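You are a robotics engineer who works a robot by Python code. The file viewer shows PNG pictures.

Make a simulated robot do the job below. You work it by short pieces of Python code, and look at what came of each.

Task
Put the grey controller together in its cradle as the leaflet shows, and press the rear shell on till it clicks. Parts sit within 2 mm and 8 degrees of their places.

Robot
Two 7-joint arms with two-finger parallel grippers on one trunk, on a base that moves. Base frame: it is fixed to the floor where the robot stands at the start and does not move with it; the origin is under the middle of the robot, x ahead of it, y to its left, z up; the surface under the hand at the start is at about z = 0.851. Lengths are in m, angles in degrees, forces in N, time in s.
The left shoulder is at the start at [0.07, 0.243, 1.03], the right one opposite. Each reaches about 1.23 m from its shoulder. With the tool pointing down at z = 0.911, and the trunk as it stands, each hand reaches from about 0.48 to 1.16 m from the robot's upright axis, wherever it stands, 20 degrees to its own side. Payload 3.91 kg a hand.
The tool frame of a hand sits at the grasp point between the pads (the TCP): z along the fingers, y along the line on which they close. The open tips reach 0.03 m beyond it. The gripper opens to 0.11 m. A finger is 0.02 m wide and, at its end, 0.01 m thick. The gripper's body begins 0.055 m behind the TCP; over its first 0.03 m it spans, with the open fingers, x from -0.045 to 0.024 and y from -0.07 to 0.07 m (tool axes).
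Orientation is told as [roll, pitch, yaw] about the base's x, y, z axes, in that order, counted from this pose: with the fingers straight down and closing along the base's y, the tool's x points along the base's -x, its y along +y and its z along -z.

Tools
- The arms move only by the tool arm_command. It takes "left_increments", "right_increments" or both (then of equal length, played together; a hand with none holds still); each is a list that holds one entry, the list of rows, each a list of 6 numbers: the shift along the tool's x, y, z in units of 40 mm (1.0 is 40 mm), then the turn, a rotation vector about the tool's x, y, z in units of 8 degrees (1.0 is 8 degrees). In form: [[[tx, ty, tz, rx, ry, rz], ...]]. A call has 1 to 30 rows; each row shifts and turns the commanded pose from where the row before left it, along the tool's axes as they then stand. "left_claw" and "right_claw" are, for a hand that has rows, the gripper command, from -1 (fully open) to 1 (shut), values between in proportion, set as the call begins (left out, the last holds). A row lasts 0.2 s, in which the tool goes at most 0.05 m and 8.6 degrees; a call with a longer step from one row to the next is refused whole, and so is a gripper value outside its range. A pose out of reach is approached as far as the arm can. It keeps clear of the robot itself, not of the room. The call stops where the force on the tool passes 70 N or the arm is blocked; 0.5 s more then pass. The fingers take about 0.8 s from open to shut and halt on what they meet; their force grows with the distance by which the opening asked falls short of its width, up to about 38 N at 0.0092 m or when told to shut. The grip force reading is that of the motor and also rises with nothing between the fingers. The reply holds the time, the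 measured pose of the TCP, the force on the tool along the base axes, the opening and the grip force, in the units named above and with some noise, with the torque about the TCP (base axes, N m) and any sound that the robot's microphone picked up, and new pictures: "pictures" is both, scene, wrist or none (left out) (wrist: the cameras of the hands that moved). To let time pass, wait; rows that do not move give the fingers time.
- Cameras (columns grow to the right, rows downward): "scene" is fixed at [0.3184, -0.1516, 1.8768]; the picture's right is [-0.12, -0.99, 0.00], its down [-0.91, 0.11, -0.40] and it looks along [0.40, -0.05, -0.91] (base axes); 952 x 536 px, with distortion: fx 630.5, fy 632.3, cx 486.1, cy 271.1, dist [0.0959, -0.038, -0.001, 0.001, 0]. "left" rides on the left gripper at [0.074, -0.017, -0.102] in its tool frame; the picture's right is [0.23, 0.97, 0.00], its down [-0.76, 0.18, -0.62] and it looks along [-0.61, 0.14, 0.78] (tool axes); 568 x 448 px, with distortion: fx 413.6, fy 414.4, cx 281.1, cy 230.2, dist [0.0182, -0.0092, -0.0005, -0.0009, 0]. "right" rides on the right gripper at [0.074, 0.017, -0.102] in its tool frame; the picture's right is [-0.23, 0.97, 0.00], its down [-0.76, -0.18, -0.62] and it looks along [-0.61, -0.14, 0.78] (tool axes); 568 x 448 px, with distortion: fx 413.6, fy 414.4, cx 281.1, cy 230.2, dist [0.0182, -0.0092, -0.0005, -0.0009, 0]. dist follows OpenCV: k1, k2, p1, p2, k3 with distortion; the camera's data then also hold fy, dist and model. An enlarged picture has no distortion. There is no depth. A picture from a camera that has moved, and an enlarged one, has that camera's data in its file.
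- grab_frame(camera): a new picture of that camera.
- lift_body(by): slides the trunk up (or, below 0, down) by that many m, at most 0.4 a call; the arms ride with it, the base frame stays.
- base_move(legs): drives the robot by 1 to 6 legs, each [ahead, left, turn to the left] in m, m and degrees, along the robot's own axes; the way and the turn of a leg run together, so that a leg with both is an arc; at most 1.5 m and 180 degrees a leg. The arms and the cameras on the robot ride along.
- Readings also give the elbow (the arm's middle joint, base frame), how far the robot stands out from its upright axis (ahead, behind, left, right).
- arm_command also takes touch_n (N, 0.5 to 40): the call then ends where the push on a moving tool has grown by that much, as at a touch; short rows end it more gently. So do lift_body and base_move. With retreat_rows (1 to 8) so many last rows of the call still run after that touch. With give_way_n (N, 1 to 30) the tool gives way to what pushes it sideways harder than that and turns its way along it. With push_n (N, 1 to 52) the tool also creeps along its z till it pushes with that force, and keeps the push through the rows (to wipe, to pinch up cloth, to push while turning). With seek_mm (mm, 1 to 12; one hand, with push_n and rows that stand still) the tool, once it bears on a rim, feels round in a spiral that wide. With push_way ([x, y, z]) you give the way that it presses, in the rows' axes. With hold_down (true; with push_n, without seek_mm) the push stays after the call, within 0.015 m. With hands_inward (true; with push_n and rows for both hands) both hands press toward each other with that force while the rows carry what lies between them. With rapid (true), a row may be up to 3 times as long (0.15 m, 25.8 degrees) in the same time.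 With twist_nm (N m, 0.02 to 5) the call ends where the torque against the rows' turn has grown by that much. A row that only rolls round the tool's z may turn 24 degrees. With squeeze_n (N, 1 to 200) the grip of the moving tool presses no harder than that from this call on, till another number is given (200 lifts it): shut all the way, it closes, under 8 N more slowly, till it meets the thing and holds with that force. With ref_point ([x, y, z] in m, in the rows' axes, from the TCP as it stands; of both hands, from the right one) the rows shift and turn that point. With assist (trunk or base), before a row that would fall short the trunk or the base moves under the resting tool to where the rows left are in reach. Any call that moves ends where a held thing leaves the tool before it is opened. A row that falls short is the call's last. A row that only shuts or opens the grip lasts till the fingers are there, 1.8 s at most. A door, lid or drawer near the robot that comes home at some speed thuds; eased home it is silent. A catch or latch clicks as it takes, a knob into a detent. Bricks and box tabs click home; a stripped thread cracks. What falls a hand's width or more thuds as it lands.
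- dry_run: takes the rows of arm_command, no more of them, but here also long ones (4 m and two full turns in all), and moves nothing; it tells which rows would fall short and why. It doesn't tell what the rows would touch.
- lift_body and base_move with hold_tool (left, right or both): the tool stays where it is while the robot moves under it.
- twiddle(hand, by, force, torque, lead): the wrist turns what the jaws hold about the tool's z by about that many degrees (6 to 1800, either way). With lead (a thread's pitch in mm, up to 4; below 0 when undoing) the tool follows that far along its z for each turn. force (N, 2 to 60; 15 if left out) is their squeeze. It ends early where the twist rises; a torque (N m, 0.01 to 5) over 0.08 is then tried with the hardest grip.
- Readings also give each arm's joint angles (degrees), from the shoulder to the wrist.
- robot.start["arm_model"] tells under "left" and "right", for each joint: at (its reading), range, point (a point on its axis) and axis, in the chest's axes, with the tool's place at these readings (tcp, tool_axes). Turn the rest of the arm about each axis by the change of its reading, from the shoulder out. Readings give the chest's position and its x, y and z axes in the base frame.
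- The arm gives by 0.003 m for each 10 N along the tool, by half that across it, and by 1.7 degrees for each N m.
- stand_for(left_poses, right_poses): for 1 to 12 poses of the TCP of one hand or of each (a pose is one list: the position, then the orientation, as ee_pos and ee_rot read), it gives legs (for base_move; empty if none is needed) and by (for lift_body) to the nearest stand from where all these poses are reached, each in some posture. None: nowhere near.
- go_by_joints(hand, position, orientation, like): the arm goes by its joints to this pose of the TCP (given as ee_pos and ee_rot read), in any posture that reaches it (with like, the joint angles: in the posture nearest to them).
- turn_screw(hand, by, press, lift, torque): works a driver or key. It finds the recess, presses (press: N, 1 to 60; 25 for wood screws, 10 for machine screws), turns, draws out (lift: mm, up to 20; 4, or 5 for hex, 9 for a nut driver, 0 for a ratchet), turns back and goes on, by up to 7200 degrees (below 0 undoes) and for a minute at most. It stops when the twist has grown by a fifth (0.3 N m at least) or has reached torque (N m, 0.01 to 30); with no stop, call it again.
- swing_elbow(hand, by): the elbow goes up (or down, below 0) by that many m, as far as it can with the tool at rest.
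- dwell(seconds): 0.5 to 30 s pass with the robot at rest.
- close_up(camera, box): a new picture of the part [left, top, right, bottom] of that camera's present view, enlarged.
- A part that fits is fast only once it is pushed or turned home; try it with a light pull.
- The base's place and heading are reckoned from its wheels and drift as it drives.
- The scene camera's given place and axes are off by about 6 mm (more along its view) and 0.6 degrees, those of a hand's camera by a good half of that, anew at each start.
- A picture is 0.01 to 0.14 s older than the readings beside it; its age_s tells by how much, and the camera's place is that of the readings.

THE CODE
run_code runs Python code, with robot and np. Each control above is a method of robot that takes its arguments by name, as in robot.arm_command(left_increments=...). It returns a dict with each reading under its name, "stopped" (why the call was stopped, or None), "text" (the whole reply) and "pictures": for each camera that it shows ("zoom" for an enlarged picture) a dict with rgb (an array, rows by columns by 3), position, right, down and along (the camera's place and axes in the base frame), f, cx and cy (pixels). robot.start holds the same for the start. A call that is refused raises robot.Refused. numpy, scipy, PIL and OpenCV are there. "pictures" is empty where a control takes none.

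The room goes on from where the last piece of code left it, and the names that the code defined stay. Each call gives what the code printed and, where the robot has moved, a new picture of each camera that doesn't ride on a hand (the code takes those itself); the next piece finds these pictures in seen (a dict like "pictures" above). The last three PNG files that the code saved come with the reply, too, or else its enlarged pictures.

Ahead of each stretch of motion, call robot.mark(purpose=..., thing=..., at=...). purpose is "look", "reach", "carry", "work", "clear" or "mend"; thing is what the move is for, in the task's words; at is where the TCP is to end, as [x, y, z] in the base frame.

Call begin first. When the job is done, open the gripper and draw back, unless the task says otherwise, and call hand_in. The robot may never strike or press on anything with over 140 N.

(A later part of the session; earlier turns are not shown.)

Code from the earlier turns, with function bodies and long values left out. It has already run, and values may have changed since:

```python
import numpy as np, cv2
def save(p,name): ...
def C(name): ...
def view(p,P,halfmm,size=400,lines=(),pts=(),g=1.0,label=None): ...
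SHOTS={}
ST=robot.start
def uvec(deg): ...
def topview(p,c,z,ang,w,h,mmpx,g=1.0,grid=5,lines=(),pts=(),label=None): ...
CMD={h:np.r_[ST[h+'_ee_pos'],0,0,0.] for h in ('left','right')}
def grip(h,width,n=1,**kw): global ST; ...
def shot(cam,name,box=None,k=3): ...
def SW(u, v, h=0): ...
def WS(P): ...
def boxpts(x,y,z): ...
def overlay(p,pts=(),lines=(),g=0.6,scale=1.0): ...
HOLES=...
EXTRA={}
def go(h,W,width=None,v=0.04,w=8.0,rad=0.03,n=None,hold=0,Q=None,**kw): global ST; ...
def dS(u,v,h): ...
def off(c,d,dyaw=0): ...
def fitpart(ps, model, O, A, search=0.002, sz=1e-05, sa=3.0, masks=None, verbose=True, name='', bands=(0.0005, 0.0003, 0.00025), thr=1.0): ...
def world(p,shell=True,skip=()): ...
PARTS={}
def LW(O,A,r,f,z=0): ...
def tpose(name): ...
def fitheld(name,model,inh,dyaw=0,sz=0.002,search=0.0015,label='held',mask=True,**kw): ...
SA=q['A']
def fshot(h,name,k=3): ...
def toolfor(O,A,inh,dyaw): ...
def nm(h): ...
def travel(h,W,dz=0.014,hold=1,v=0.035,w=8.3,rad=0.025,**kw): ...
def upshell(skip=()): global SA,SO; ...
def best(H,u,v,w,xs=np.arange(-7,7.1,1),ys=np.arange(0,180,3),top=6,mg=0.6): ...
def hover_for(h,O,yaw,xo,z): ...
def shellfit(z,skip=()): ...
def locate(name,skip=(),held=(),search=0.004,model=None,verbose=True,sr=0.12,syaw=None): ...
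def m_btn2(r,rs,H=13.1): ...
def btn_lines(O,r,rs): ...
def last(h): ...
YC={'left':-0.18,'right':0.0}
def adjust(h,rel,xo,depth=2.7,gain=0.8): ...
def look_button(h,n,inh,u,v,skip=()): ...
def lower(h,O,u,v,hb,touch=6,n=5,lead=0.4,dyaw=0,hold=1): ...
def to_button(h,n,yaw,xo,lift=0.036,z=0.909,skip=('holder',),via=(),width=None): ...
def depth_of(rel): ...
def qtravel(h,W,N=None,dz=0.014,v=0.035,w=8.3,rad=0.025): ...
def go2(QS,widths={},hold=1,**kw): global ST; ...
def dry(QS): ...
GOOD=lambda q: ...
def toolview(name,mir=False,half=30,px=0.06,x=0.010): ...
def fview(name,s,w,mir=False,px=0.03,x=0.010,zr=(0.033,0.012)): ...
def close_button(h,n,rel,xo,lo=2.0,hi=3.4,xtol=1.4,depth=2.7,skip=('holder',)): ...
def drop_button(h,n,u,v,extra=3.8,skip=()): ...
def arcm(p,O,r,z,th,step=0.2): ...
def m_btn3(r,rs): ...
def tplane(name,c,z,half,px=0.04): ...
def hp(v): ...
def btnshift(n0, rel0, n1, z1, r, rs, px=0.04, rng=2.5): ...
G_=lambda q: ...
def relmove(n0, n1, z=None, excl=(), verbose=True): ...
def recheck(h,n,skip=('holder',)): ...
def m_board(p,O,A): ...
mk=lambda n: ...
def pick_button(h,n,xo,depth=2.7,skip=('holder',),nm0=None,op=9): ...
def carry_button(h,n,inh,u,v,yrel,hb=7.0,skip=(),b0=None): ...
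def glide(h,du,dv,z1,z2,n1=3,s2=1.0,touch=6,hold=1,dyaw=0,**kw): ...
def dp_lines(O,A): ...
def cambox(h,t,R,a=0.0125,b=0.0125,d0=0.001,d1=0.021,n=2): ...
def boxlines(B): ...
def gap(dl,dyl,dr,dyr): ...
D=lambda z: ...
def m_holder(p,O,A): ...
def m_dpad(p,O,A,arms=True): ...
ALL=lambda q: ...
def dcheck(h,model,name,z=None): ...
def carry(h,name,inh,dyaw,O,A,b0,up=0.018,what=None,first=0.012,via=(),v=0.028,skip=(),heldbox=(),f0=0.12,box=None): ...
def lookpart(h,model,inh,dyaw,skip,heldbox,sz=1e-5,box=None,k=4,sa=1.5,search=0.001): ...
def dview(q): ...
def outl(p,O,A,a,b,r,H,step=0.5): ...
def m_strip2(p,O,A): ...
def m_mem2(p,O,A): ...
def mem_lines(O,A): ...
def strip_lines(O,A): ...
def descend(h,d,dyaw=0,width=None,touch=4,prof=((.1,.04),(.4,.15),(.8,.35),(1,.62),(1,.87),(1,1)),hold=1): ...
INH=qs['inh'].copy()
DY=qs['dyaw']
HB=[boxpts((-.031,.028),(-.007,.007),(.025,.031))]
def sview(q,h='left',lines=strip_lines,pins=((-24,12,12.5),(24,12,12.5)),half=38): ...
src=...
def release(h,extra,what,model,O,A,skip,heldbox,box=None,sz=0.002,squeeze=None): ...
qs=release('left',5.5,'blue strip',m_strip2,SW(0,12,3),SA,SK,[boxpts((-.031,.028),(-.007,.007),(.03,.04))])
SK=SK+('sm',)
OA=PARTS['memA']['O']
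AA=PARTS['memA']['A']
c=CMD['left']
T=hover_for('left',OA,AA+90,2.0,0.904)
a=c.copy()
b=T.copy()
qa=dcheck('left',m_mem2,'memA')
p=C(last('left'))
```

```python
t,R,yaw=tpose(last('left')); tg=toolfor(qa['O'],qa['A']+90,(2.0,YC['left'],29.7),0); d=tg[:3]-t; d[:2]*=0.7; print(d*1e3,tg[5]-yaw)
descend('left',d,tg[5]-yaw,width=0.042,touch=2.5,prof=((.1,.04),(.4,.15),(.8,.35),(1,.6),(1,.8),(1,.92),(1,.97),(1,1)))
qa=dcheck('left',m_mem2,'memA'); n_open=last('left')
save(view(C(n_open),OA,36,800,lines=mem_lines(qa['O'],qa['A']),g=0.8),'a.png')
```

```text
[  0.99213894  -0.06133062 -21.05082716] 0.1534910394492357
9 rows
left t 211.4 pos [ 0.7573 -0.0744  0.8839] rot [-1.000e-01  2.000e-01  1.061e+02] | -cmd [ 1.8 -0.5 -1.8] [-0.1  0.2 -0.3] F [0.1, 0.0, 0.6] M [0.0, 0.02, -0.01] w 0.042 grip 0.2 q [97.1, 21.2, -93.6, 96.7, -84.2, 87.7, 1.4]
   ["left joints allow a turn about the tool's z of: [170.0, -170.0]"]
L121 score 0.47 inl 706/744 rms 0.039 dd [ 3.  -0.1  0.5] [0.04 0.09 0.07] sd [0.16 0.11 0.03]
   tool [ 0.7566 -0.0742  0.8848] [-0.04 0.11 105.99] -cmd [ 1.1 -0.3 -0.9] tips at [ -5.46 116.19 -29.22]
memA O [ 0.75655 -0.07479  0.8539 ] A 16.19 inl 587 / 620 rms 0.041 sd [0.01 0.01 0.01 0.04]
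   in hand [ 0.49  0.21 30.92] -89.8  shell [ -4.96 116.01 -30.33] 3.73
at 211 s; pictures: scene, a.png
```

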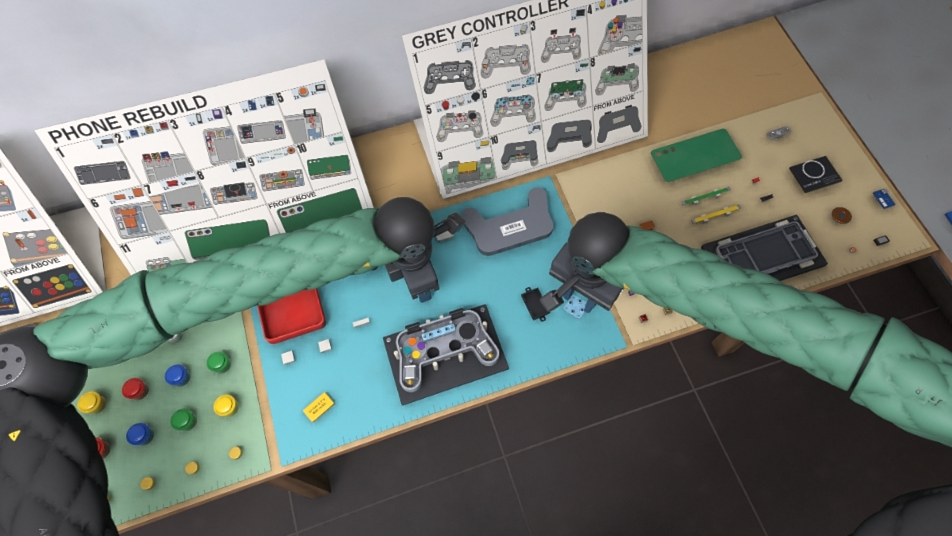

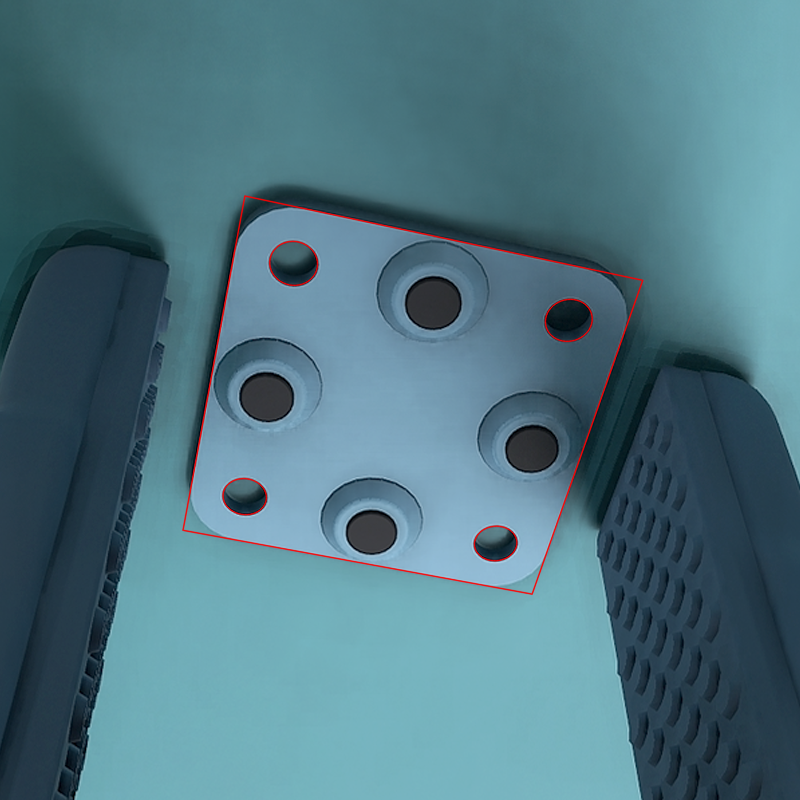

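```python
t,R,yaw=tpose(last('left')); d=R@(qa['inh']-np.array([2.3,YC['left'],29.95]))*np.array([0.7,0.7,1.0]); print(d)
c=CMD['left'].copy(); go('left',None,Q=[off(c,d*np.array([.6,.6,.3])/1000),off(c,d/1000)],hold=1,touch_n=2.5)
qa=dcheck('left',m_mem2,'memA'); n_open=last('left')
save(view(C(n_open),OA,36,500,lines=mem_lines(qa['O'],qa['A']),g=0.8),'a.png')
```

```text
[-0.55499658  1.16072138 -0.97184843]
3 rows
left t 212.2 pos [ 0.7576 -0.0724  0.8819] rot [-1.000e-01  2.000e-01  1.061e+02] | -cmd [ 2.7  0.4 -2.9] [-0.1  0.2 -0.3] F [0.0, -0.3, 0.8] M [0.01, 0.02, -0.01] w 0.042 grip 0.0 q [97.0, 21.4, -93.7, 96.9, -84.3, 87.6, 1.4]
   ["left joints allow a turn about the tool's z of: [170.0, -170.0]"]
L122 score 0.48 inl 709/744 rms 0.038 dd [ 3.4 -0.6  1.2] [0.01 0.05 0.  ] sd [0.16 0.11 0.03]
   tool [ 0.7561 -0.0724  0.8843] [-0.04 0.12 106.02] -cmd [ 1.2  0.3 -0.5] tips at [ -7.3  116.11 -29.75]
memA O [ 0.75655 -0.07479  0.8539 ] A 16.21 inl 586 / 617 rms 0.042 sd [0.01 0.01 0.01 0.04]
   in hand [ 2.33  0.24 30.39] -89.82  shell [ -4.96 116.01 -30.33] 3.75
at 212 s; pictures: scene, a.png
```

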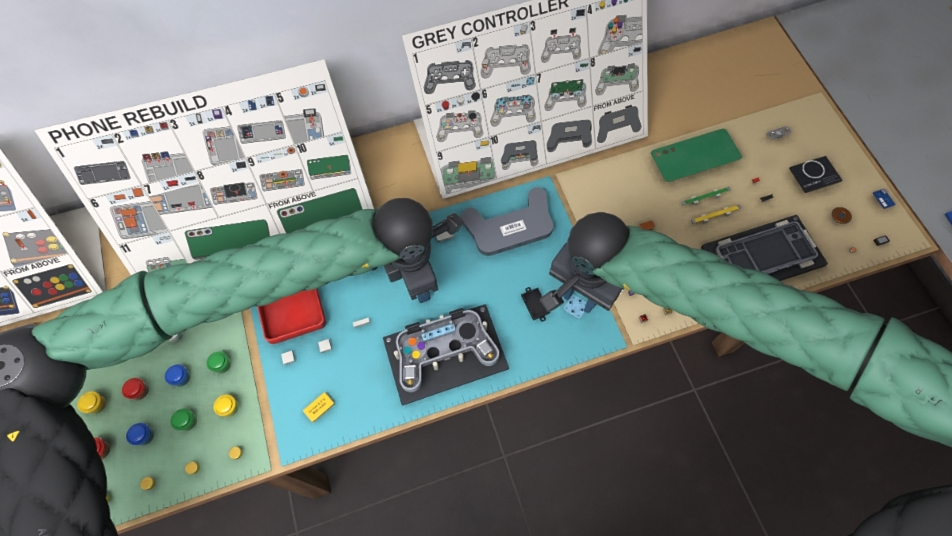

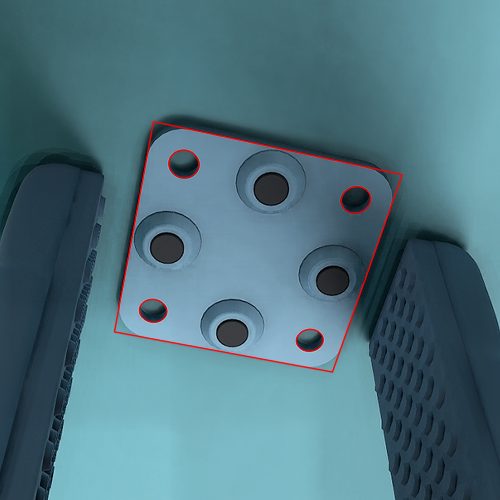

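```python
c=CMD['left'].copy(); go('left',None,Q=[off(c,[0,0,-0.0005])],hold=0)
grip('left',0.0,squeeze_n=15)
m=fshot('left',nm('left')); p=locate(m['name'],model=lambda q:world(q,False,skip=('memA',)),search=0.003)
qa=fitheld(m['name'],m_mem2,qa['inh'],dyaw=qa['dyaw'],sz=0.002,sa=2,search=0.0015)
save(view(p,OA,32,800,lines=mem_lines(qa['O'],qa['A']),g=0.8),'a.png')
```

```text
1 rows
left t 212.6 pos [ 0.7578 -0.0728  0.8837] rot [-1.000e-01  2.000e-01  1.061e+02] | -cmd [ 2.9 -0.  -0.6] [-0.1  0.2 -0.3] F [-0.6, 1.6, 0.5] M [0.0, 0.07, 0.0] w 0.042 grip 0.0 q [97.0, 21.2, -93.7, 96.7, -84.2, 87.6, 1.3]
   ["left joints allow a turn about the tool's z of: [170.0, -170.0]"]
left t 213.7 pos [ 0.7574 -0.073   0.8837] rot [ -0.2   0.2 106.1] | -cmd [ 2.5 -0.2 -0.6] [-0.2  0.2 -0.3] F [0.1, -0.6, 2.0] M [-0.09, 0.02, 0.04] w 0.0331 grip 12.8 q [97.0, 21.2, -93.7, 96.8, -84.4, 87.6, 1.4]
   ["left joints allow a turn about the tool's z of: [170.0, -170.0]"]
L123 score 0.81 inl 119/122 rms 0.017 dd [ 2.8 -0.   1.4] [ 0.    0.01 -0.02] sd [1.23 0.63 2.68]
   tool [ 0.757  -0.0737  0.8826] [-0.26 0.22 105.98] -cmd [ 2.1 -0.9 -1.6] tips at [ -5.86 116.86 -31.39]
held O [ 0.7577  -0.07496  0.85257] A 16.19 inl 504 / 531 rms 0.048 sd [0.02 0.04 0.07 0.04]
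   in hand [ 1.33 -0.16 30.07] -89.78  shell [ -4.55 117.1  -31.66] 3.73
at 214 s; pictures: scene, a.png
```

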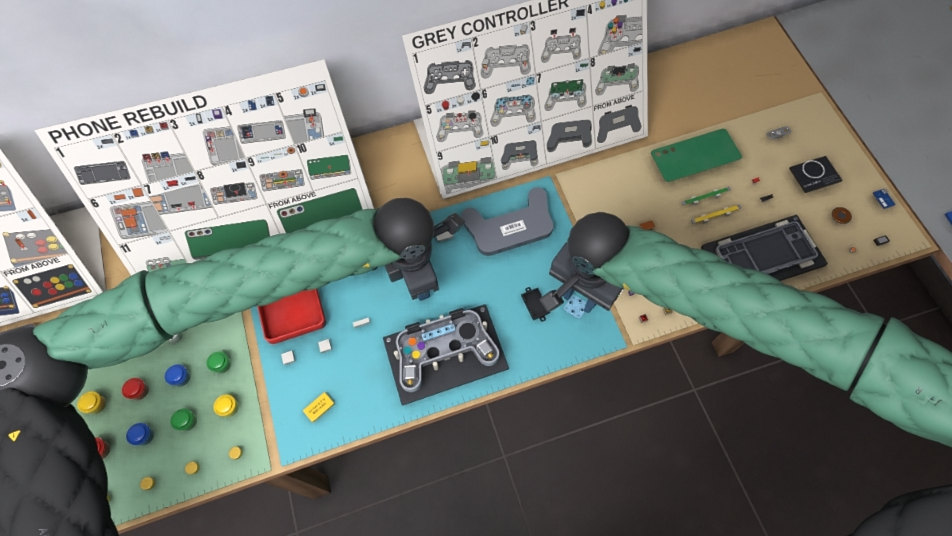

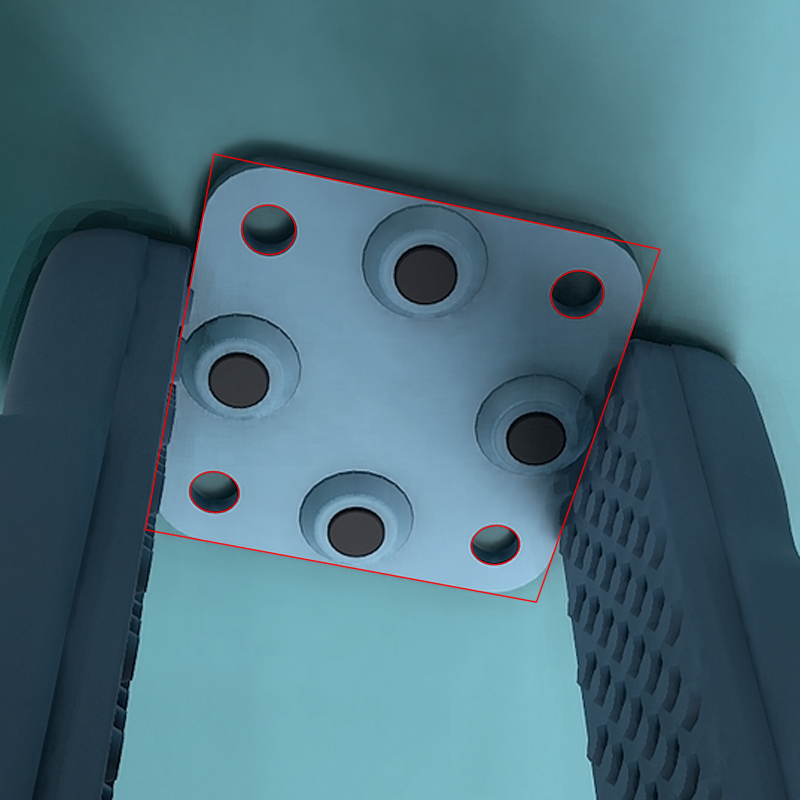

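```python
INH=qa['inh'].copy(); DY=qa['dyaw']; HB=[boxpts((-.017,.019),(-.018,.018),(.025,.031))]
SK2=SK+('platL',)
carry('left','memA',INH,DY,SW(-46,0,21.5),SA,np.array([0.0015,0.0,-0.0015]),what='square blue membrane onto its pins',up=0.016,first=0.015,f0=0.1)
BX=[30,0,540,290]
qa=lookpart('left',m_mem2,INH,DY,SK2,HB,sz=0.001,box=BX)
PL=((-34,12,7.3),(-58,-12,7.3))
save(sview(qa,'left',mem_lines,PL,40),'a.png'); save(overlay(C(last('left')),pts=[SHOTS[last('left')]['E']],scale=0.6),'b.png')
```

```text
10 rows
left t 216.0 pos [ 0.6328 -0.0601  0.9331] rot [ -0.3   0.  102.2] | -cmd [ 0.3 -1.6 -4.2] [-0.3  0.  -0. ] F [-0.2, 0.0, 0.7] M [0.02, -0.02, 0.0] w 0.0331 grip 12.1 q [100.8, 25.3, -90.9, 113.2, -80.4, 89.5, 10.0]
   ["left joints allow a turn about the tool's z of: [180.0, -200.0]"]
L124 score 0.53 inl 415/479 rms 0.052 dd [ 2.9  0.8 -0.2] [ 0.06  0.1  -0.11] sd [0.22 0.18 0.1 ]
   tool [ 0.6321 -0.0606  0.9341] [-0.26 -0.05 102.08] -cmd [-0.4 -2.1 -3.2] tips at [-45.72  -2.34  20.08]
   part at [-44.4   -2.19  19.81] yaw-SA 89.62
held O [ 0.63265 -0.06192  0.90429] A 12.31 inl 476 / 517 rms 0.051 sd [0.02 0.04 0.07 0.04]
   in hand [ 1.46 -0.17 29.83] -89.76  shell [-44.26  -2.19  20.05] -0.15
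at 216 s; pictures: scene, a.png, b.png
```

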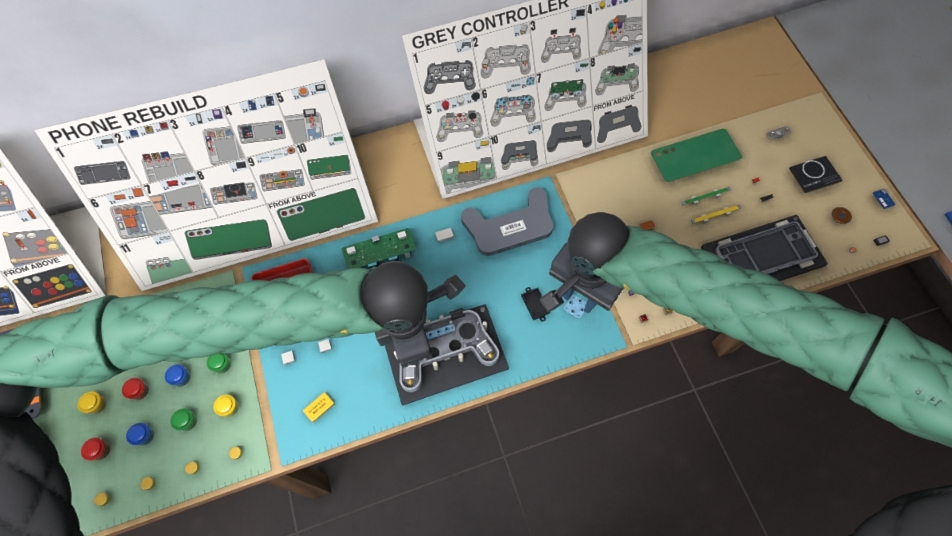

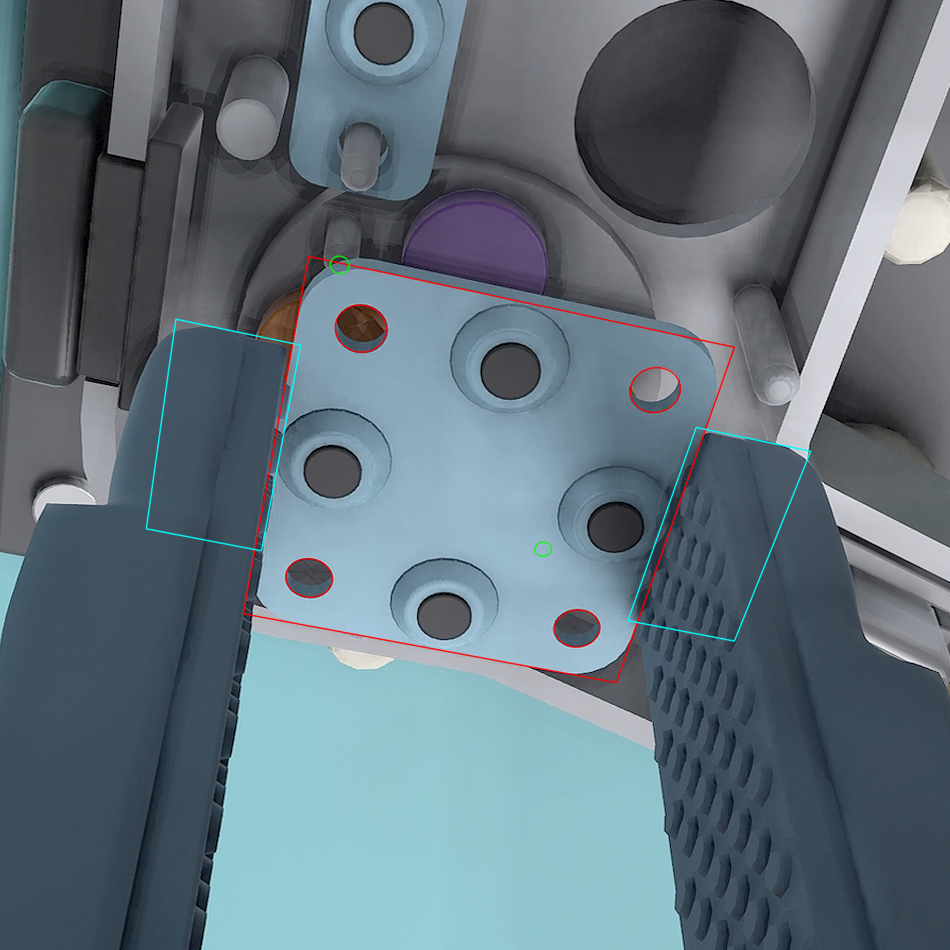

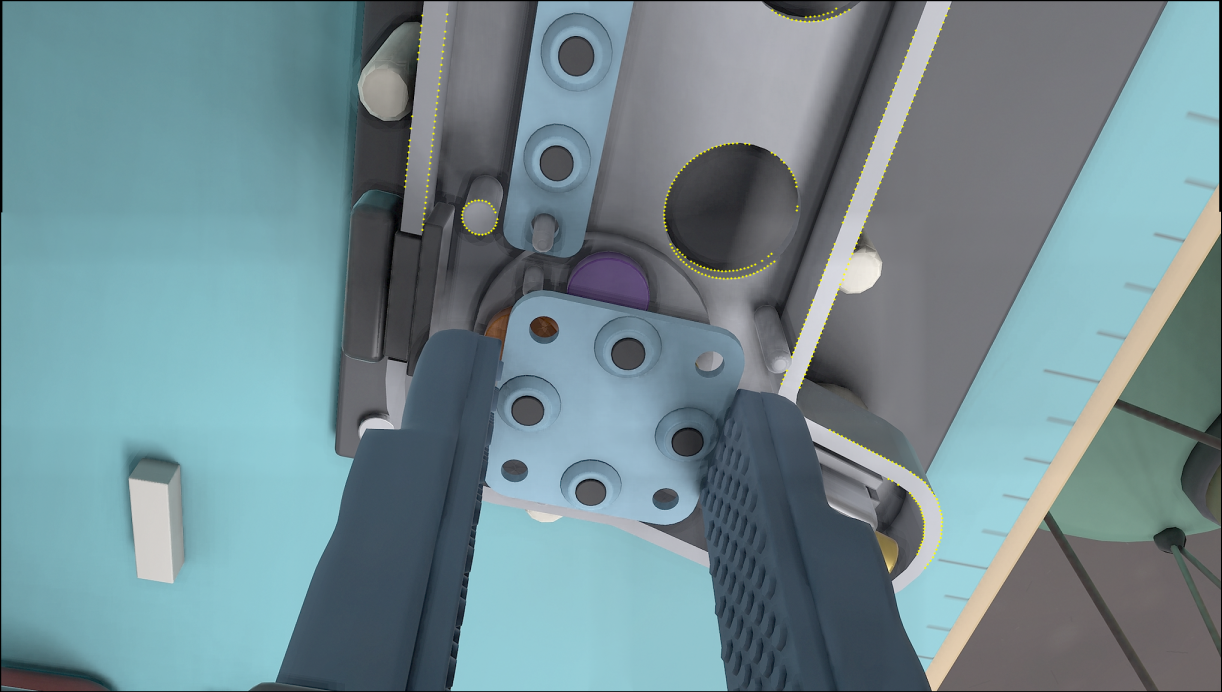

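```python
INH=qa['inh'].copy()
lower('left',qa['O'],-45.55,-0.75,14.0,dyaw=0.1,n=4,touch=3)
qa=lookpart('left',m_mem2,INH,DY,SK2,HB,sz=0.0005,box=BX); save(sview(qa,'left',mem_lines,PL,40),'a.png')
```

```text
5 rows
left t 217.2 pos [ 0.6355 -0.0579  0.9289] rot [ -0.3   0.  102.2] | -cmd [ 1.9 -1.  -2.4] [-0.3  0.  -0.1] F [-0.4, 0.1, 0.0] M [0.01, 0.03, 0.01] w 0.0331 grip 12.8 q [100.5, 25.5, -91.0, 113.2, -80.8, 89.4, 9.8]
   ["left joints allow a turn about the tool's z of: [180.0, -200.0]"]
L125 score 0.59 inl 443/495 rms 0.054 dd [2.7 0.1 0.6] [ 0.1   0.12 -0.1 ] sd [0.19 0.15 0.08]
   tool [ 0.634  -0.0587  0.9301] [-0.36 -0.19 102.03] -cmd [ 0.4 -1.8 -1.2] tips at [-47.22   0.06  16.02]
   part at [-45.76   0.21  15.99] yaw-SA 89.57
held O [ 0.6347  -0.06002  0.90038] A 12.3 inl 474 / 520 rms 0.055 sd [0.02 0.04 0.07 0.04]
   in hand [ 1.55 -0.18 29.67] -89.73  shell [-45.67   0.22  16.15] -0.16
at 217 s; pictures: scene, a.png
```

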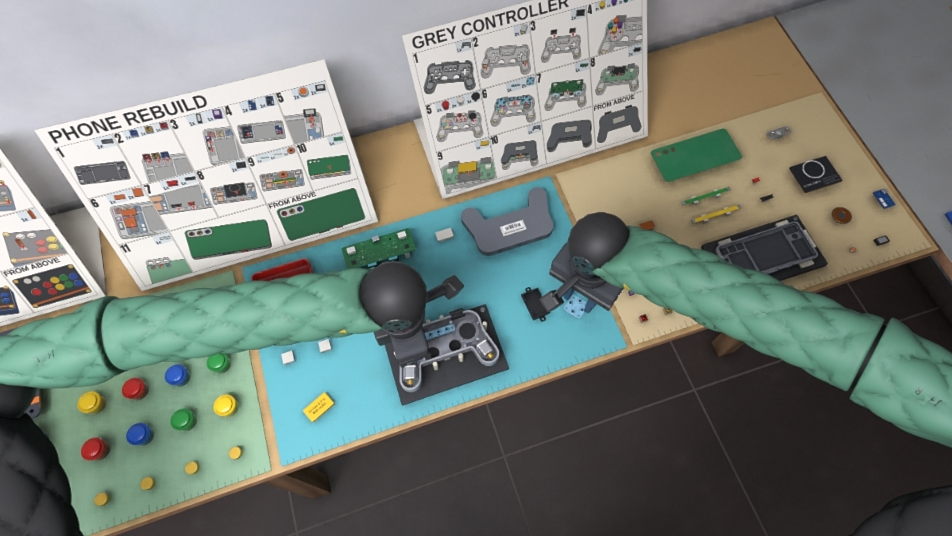

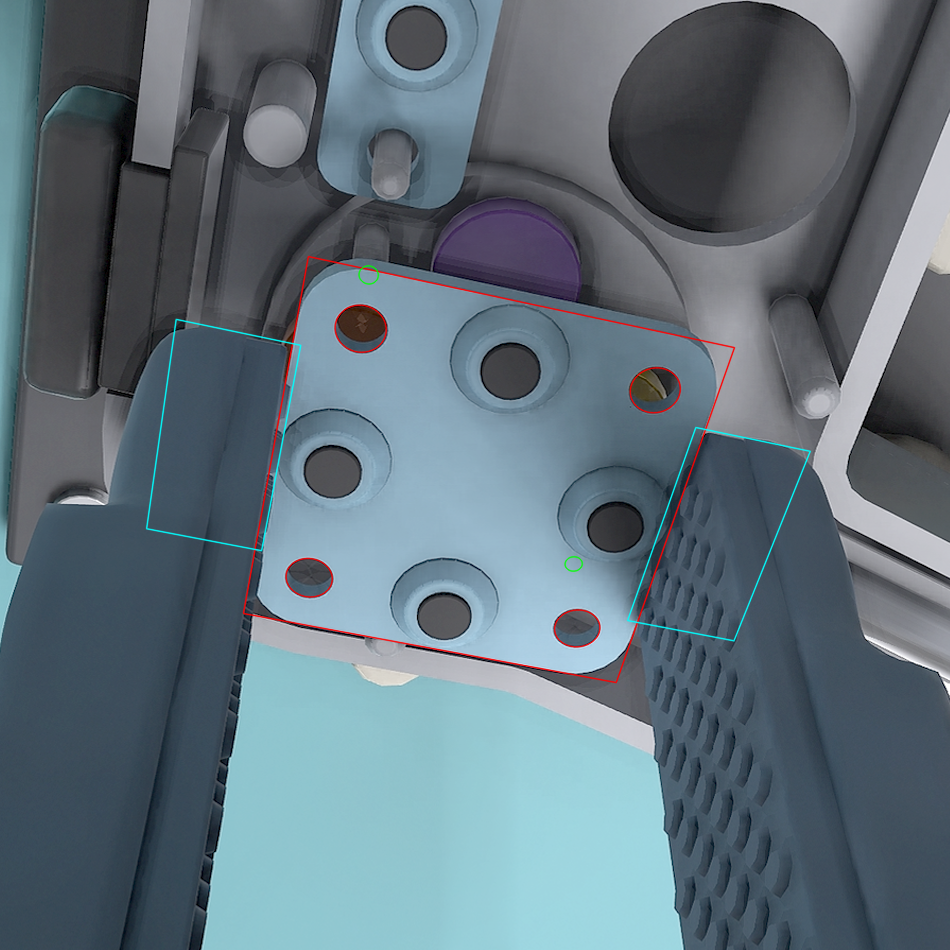

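```python
glide('left',0.05,0.0,3.6,2.6,n1=3,s2=0.9,touch=2.5)
qa=lookpart('left',m_mem2,INH,DY,SK2,HB,sz=0.0005,box=BX); save(sview(qa,'left',mem_lines,PL,40),'a.png')
```

```text
7 rows
left t 218.8 pos [ 0.6364 -0.0582  0.9233] rot [ -0.3   0.  102.2] | -cmd [ 2.8 -1.2 -1.8] [-0.3  0.  -0.1] F [-0.4, 0.7, 0.0] M [0.0, -0.04, -0.03] w 0.0331 grip 12.7 q [100.1, 25.6, -91.3, 113.2, -81.2, 89.1, 9.6]
   ["left joints allow a turn about the tool's z of: [180.0, -200.0]"]
L126 score 0.69 inl 514/584 rms 0.054 dd [ 1.6 -0.7  0.1] [ 0.14 -0.03 -0.14] sd [0.12 0.13 0.06]
   tool [ 0.6353 -0.0578  0.924 ] [-0.35 -0.18 102.03] -cmd [ 1.7 -0.8 -1. ] tips at [-47.85   1.49  10.01]
   part at [-46.39   1.65   9.98] yaw-SA 89.57
held O [ 0.63597 -0.05909  0.89436] A 12.3 inl 469 / 517 rms 0.054 sd [0.02 0.04 0.07 0.04]
   in hand [ 1.54 -0.18 29.68] -89.73  shell [-46.31   1.66  10.13] -0.16
at 219 s; pictures: scene, a.png
```

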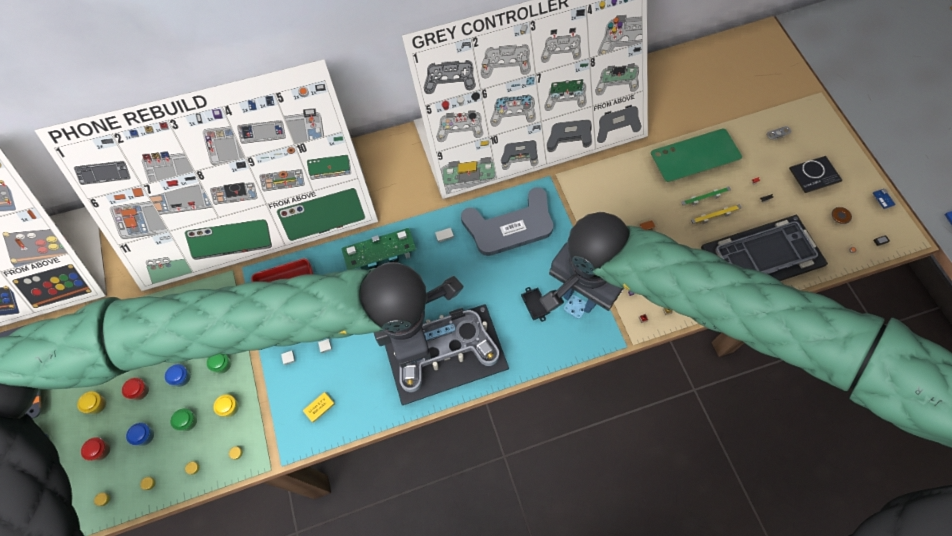

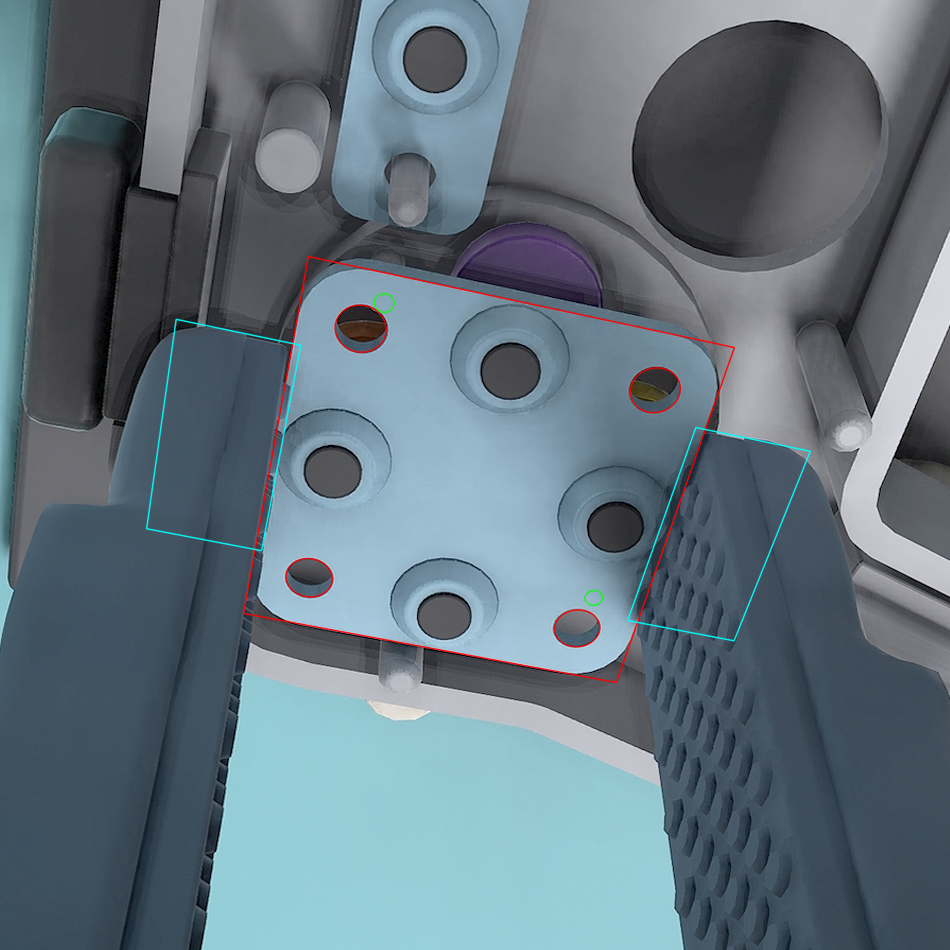

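```python
c=CMD['left'].copy(); d=dS(0.2,-1.0,-0.3); go('left',None,Q=[off(c,d*f) for f in (.35,.7,1)],hold=1,touch_n=2.5)
qa=lookpart('left',m_mem2,INH,DY,SK2,HB,sz=0.0005,box=BX); save(sview(qa,'left',mem_lines,PL,40),'a.png')
```

```text
4 rows
left t 220.3 pos [ 0.6362 -0.0583  0.9229] rot [ -0.3   0.  102.2] | -cmd [ 2.9 -1.2 -2.1] [-0.3  0.  -0.1] F [-0.7, 0.4, -0.4] M [-0.01, -0.01, 0.01] w 0.0331 grip 12.7 q [100.1, 25.6, -91.3, 113.2, -81.3, 89.1, 9.7]
   ["left joints allow a turn about the tool's z of: [180.0, -200.0]", 'stopped in row 4 (left hand): the force on the tool changed by as much as was asked; the commanded pose now li']
L127 score 0.66 inl 520/583 rms 0.056 dd [ 1.8 -0.7  0.1] [ 0.13 -0.02 -0.13] sd [0.12 0.13 0.06]
   tool [ 0.6349 -0.0578  0.9236] [-0.32 -0.15 102.03] -cmd [ 1.6 -0.7 -1.3] tips at [-47.83   1.07   9.59]
   part at [-46.37   1.22   9.56] yaw-SA 89.57
held O [ 0.63556 -0.05919  0.89392] A 12.28 inl 472 / 519 rms 0.053 sd [0.02 0.04 0.07 0.04]
   in hand [ 1.53 -0.18 29.7 ] -89.75  shell [-46.3    1.24   9.68] -0.18
at 220 s; pictures: scene, a.png
```

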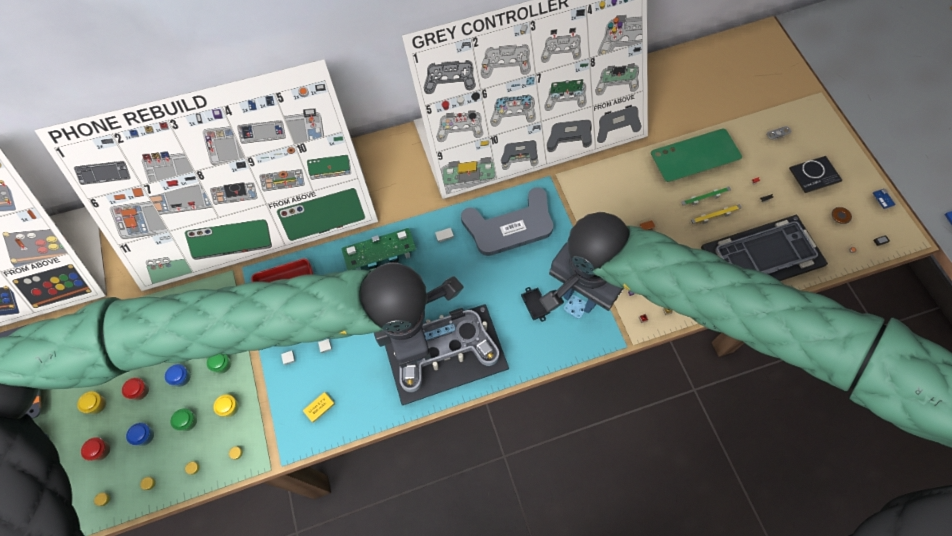

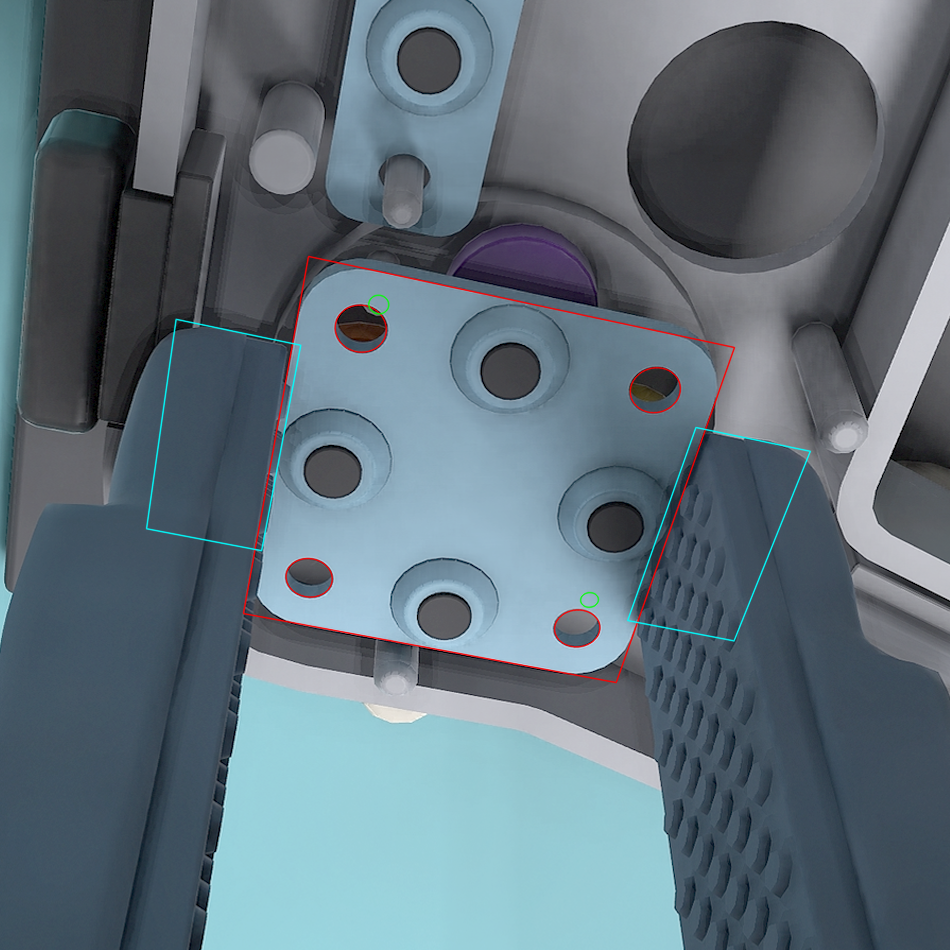

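```python
print([l for l in ST['text'].split('\n') if 'stopped' in l])
c=CMD['left'].copy(); d=dS(0.2,-0.85,0.0); go('left',None,Q=[off(c,d*f) for f in (.35,.7,1)],hold=1,touch_n=5)
qa=lookpart('left',m_mem2,INH,DY,SK2,HB,sz=0.0005,box=BX); save(sview(qa,'left',mem_lines,PL,40),'a.png')
```

```text
["stopped in row 4 (left hand): the force on the tool changed by as much as was asked; the commanded pose now lies on the row's line, as far along as the tool got"]
4 rows
left t 221.2 pos [ 0.6357 -0.0578  0.9226] rot [ -0.3   0.  102.2] | -cmd [ 3.2 -0.3 -2.4] [-0.3  0.  -0.1] F [-0.1, -0.1, -0.5] M [0.04, -0.03, 0.02] w 0.0331 grip 12.1 q [100.1, 25.5, -91.3, 113.3, -81.3, 89.1, 9.8]
   ["left joints allow a turn about the tool's z of: [180.0, -200.0]"]
L128 score 0.69 inl 504/574 rms 0.055 dd [ 1.7 -0.   0.8] [ 0.18  0.02 -0.12] sd [0.12 0.13 0.06]
   tool [ 0.634  -0.0583  0.9234] [-0.36 -0.17 102.06] -cmd [ 1.4 -0.9 -1.6] tips at [-4.756e+01  4.000e-02  9.360e+00]
   part at [-46.1    0.19   9.33] yaw-SA 89.6
held O [ 0.63461 -0.05969  0.89371] A 12.33 inl 470 / 515 rms 0.054 sd [0.02 0.04 0.07 0.04]
   in hand [ 1.54 -0.18 29.69] -89.74  shell [-46.01   0.21   9.47] -0.13
at 221 s; pictures: scene, a.png
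```

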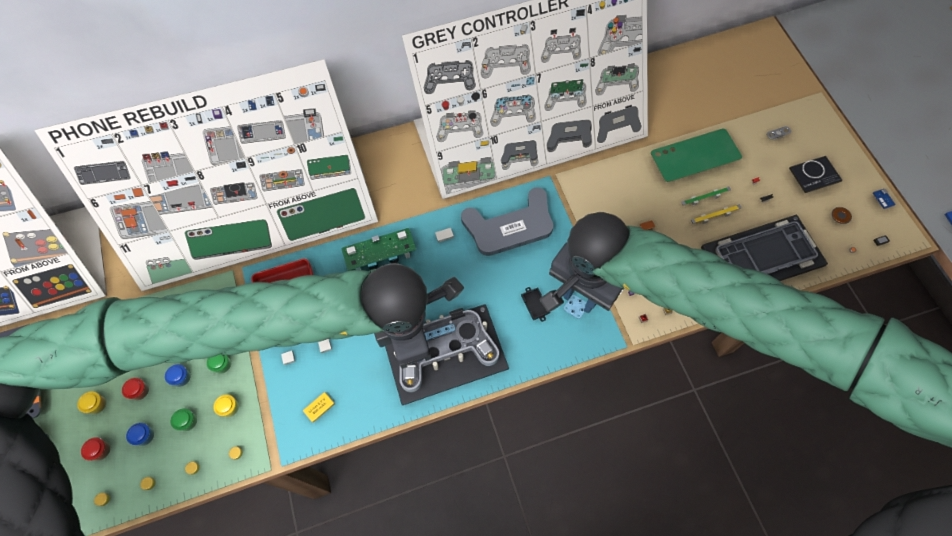

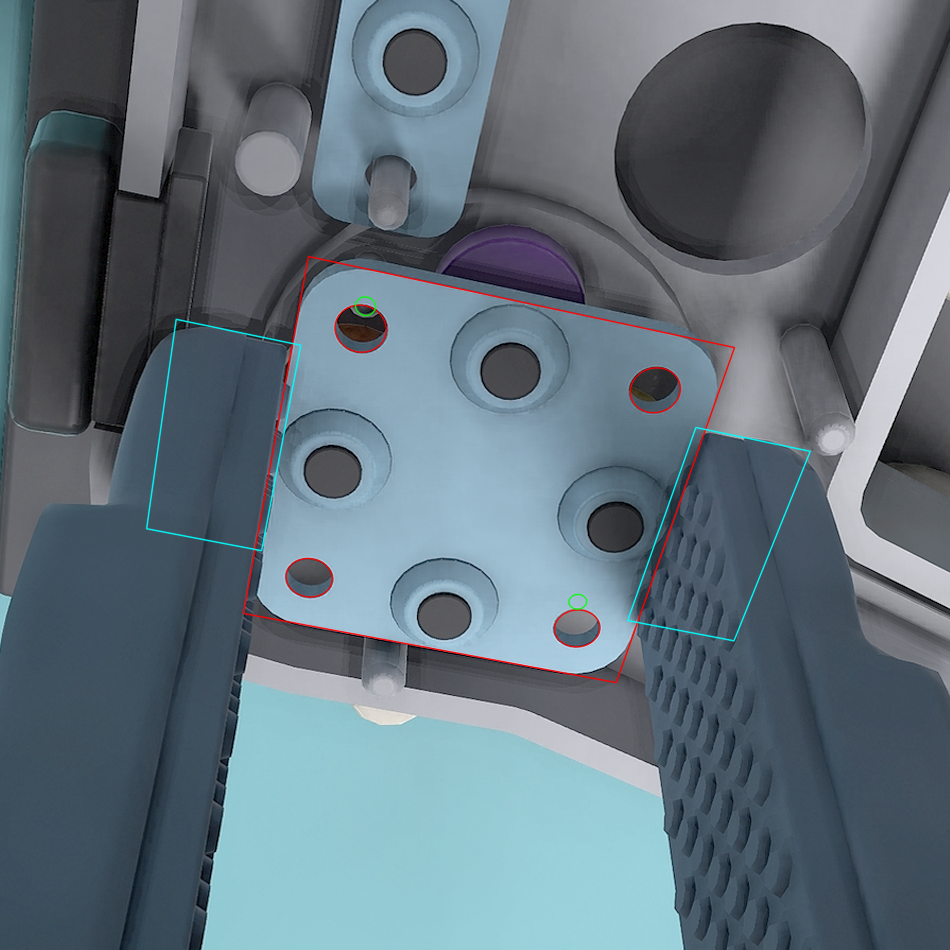

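```python
qa=release('left',4.8,'square blue membrane',m_mem2,SW(-46,0,3),SA,SK2,[boxpts((-.017,.019),(-.018,.018),(.03,.037))],box=BX); save(sview(qa,'left',mem_lines,PL,40),'a.png')
```

```text
left t 222.4 pos [ 0.6351 -0.0574  0.9226] rot [0.000e+00 1.000e-01 1.022e+02] | -cmd [ 2.6  0.1 -2.4] [ 0.   0.1 -0.1] F [0.1, -1.0, 4.2] M [-0.07, 0.11, 0.04] w 0.0396 grip 0.0 q [100.0, 25.6, -91.2, 113.3, -81.1, 89.1, 9.8]
   ["left joints allow a turn about the tool's z of: [180.0, -200.0]"]
asked 0.0379 took 1.2
L129 score 0.58 inl 497/563 rms 0.058 dd [3.1 0.5 0.6] [ 0.21 -0.02 -0.76] sd [0.13 0.13 0.05]
   tool [ 0.6337 -0.0578  0.9242] [-0.11 -0.06 101.47] -cmd [ 1.2 -0.3 -0.8] tips at [-48.09  -0.18  10.12]
square blue membrane O [ 0.63452 -0.0601   0.88733] A 11.8 inl 561 / 598 rms 0.042 sd [0.02 0.03 0.06 0.04]
   at [-4.563e+01  3.000e-02  3.090e+00] -0.66
at 222 s; pictures: scene, a.png
```

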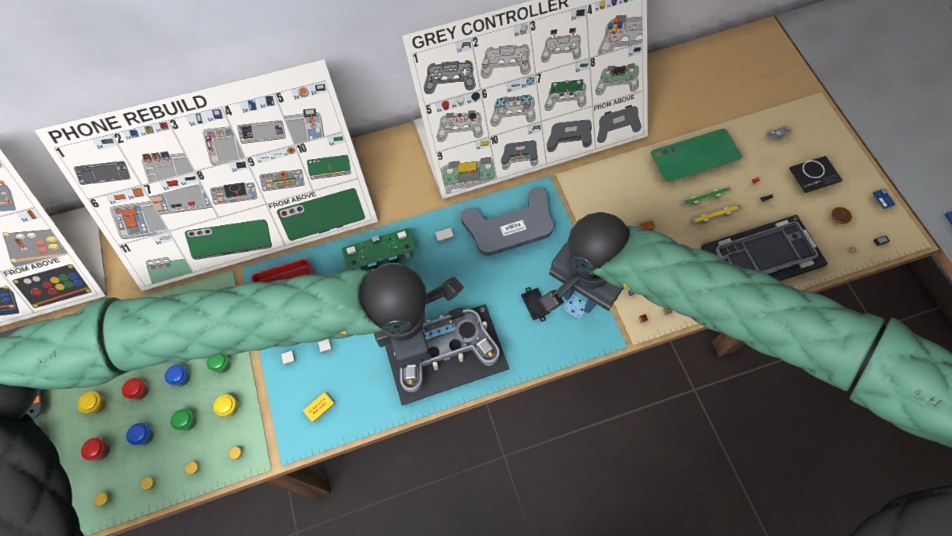

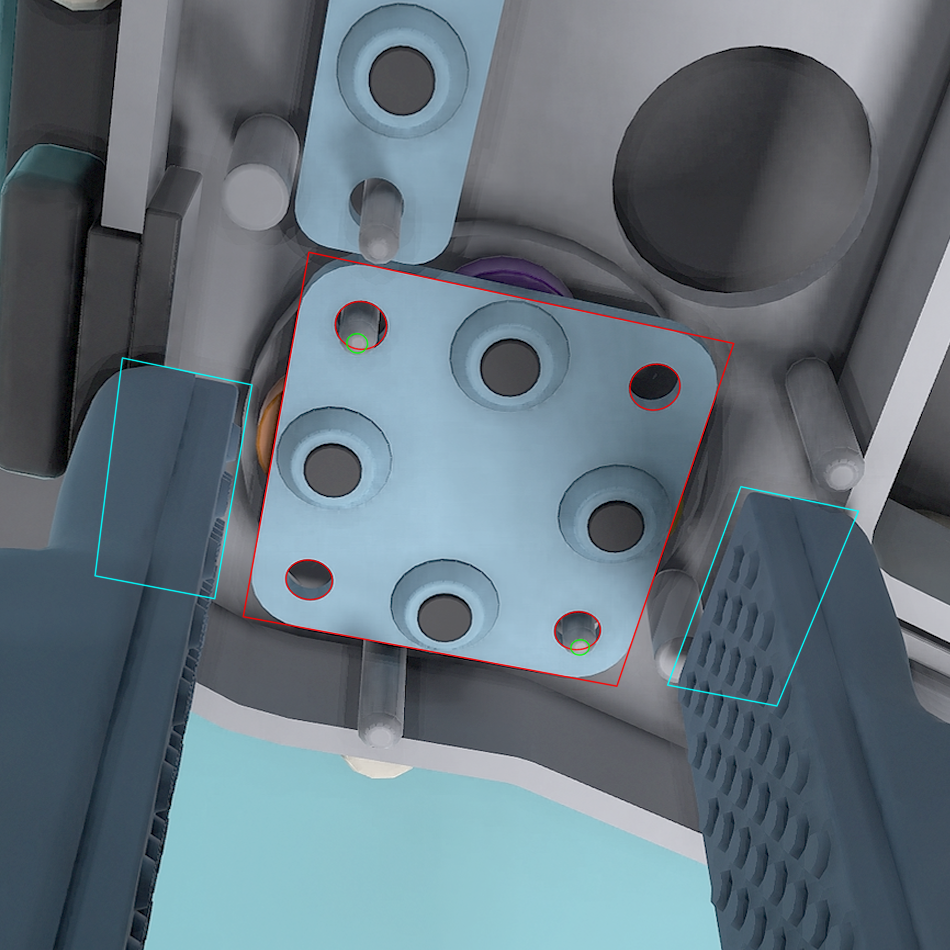

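```python
SK=SK2; OB=PARTS['board']['O']; AB=PARTS['board']['A']; print(HOLES['stickL'])
ims=[topview(C(n),LW(OB,AB,uc,0),OB[2],AB,100,76,0.125,g=0.7,grid=5,label=n) for n,uc in (('L120',15),('L72',-25),('L84',25),('S0',0))]
save(np.vstack([np.hstack(ims[:2]),np.hstack(ims[2:])]),'a.png')
for n in ('L120','L72','L84','S0'): d=C(n)['position']-OB; print(n,np.array([d@uvec(AB-90),d@uvec(AB),d[2]]).round(4))
```

```text
(-19, -16, 10.4, -3)
L120 [ 0.1217 -0.0575  0.118 ]
L72 [-0.0719 -0.0779  0.1271]
L84 [ 0.1397 -0.0551  0.1249]
S0 [ 0.0272 -0.5249  1.0012]
at 222 s; pictures: a.png
```

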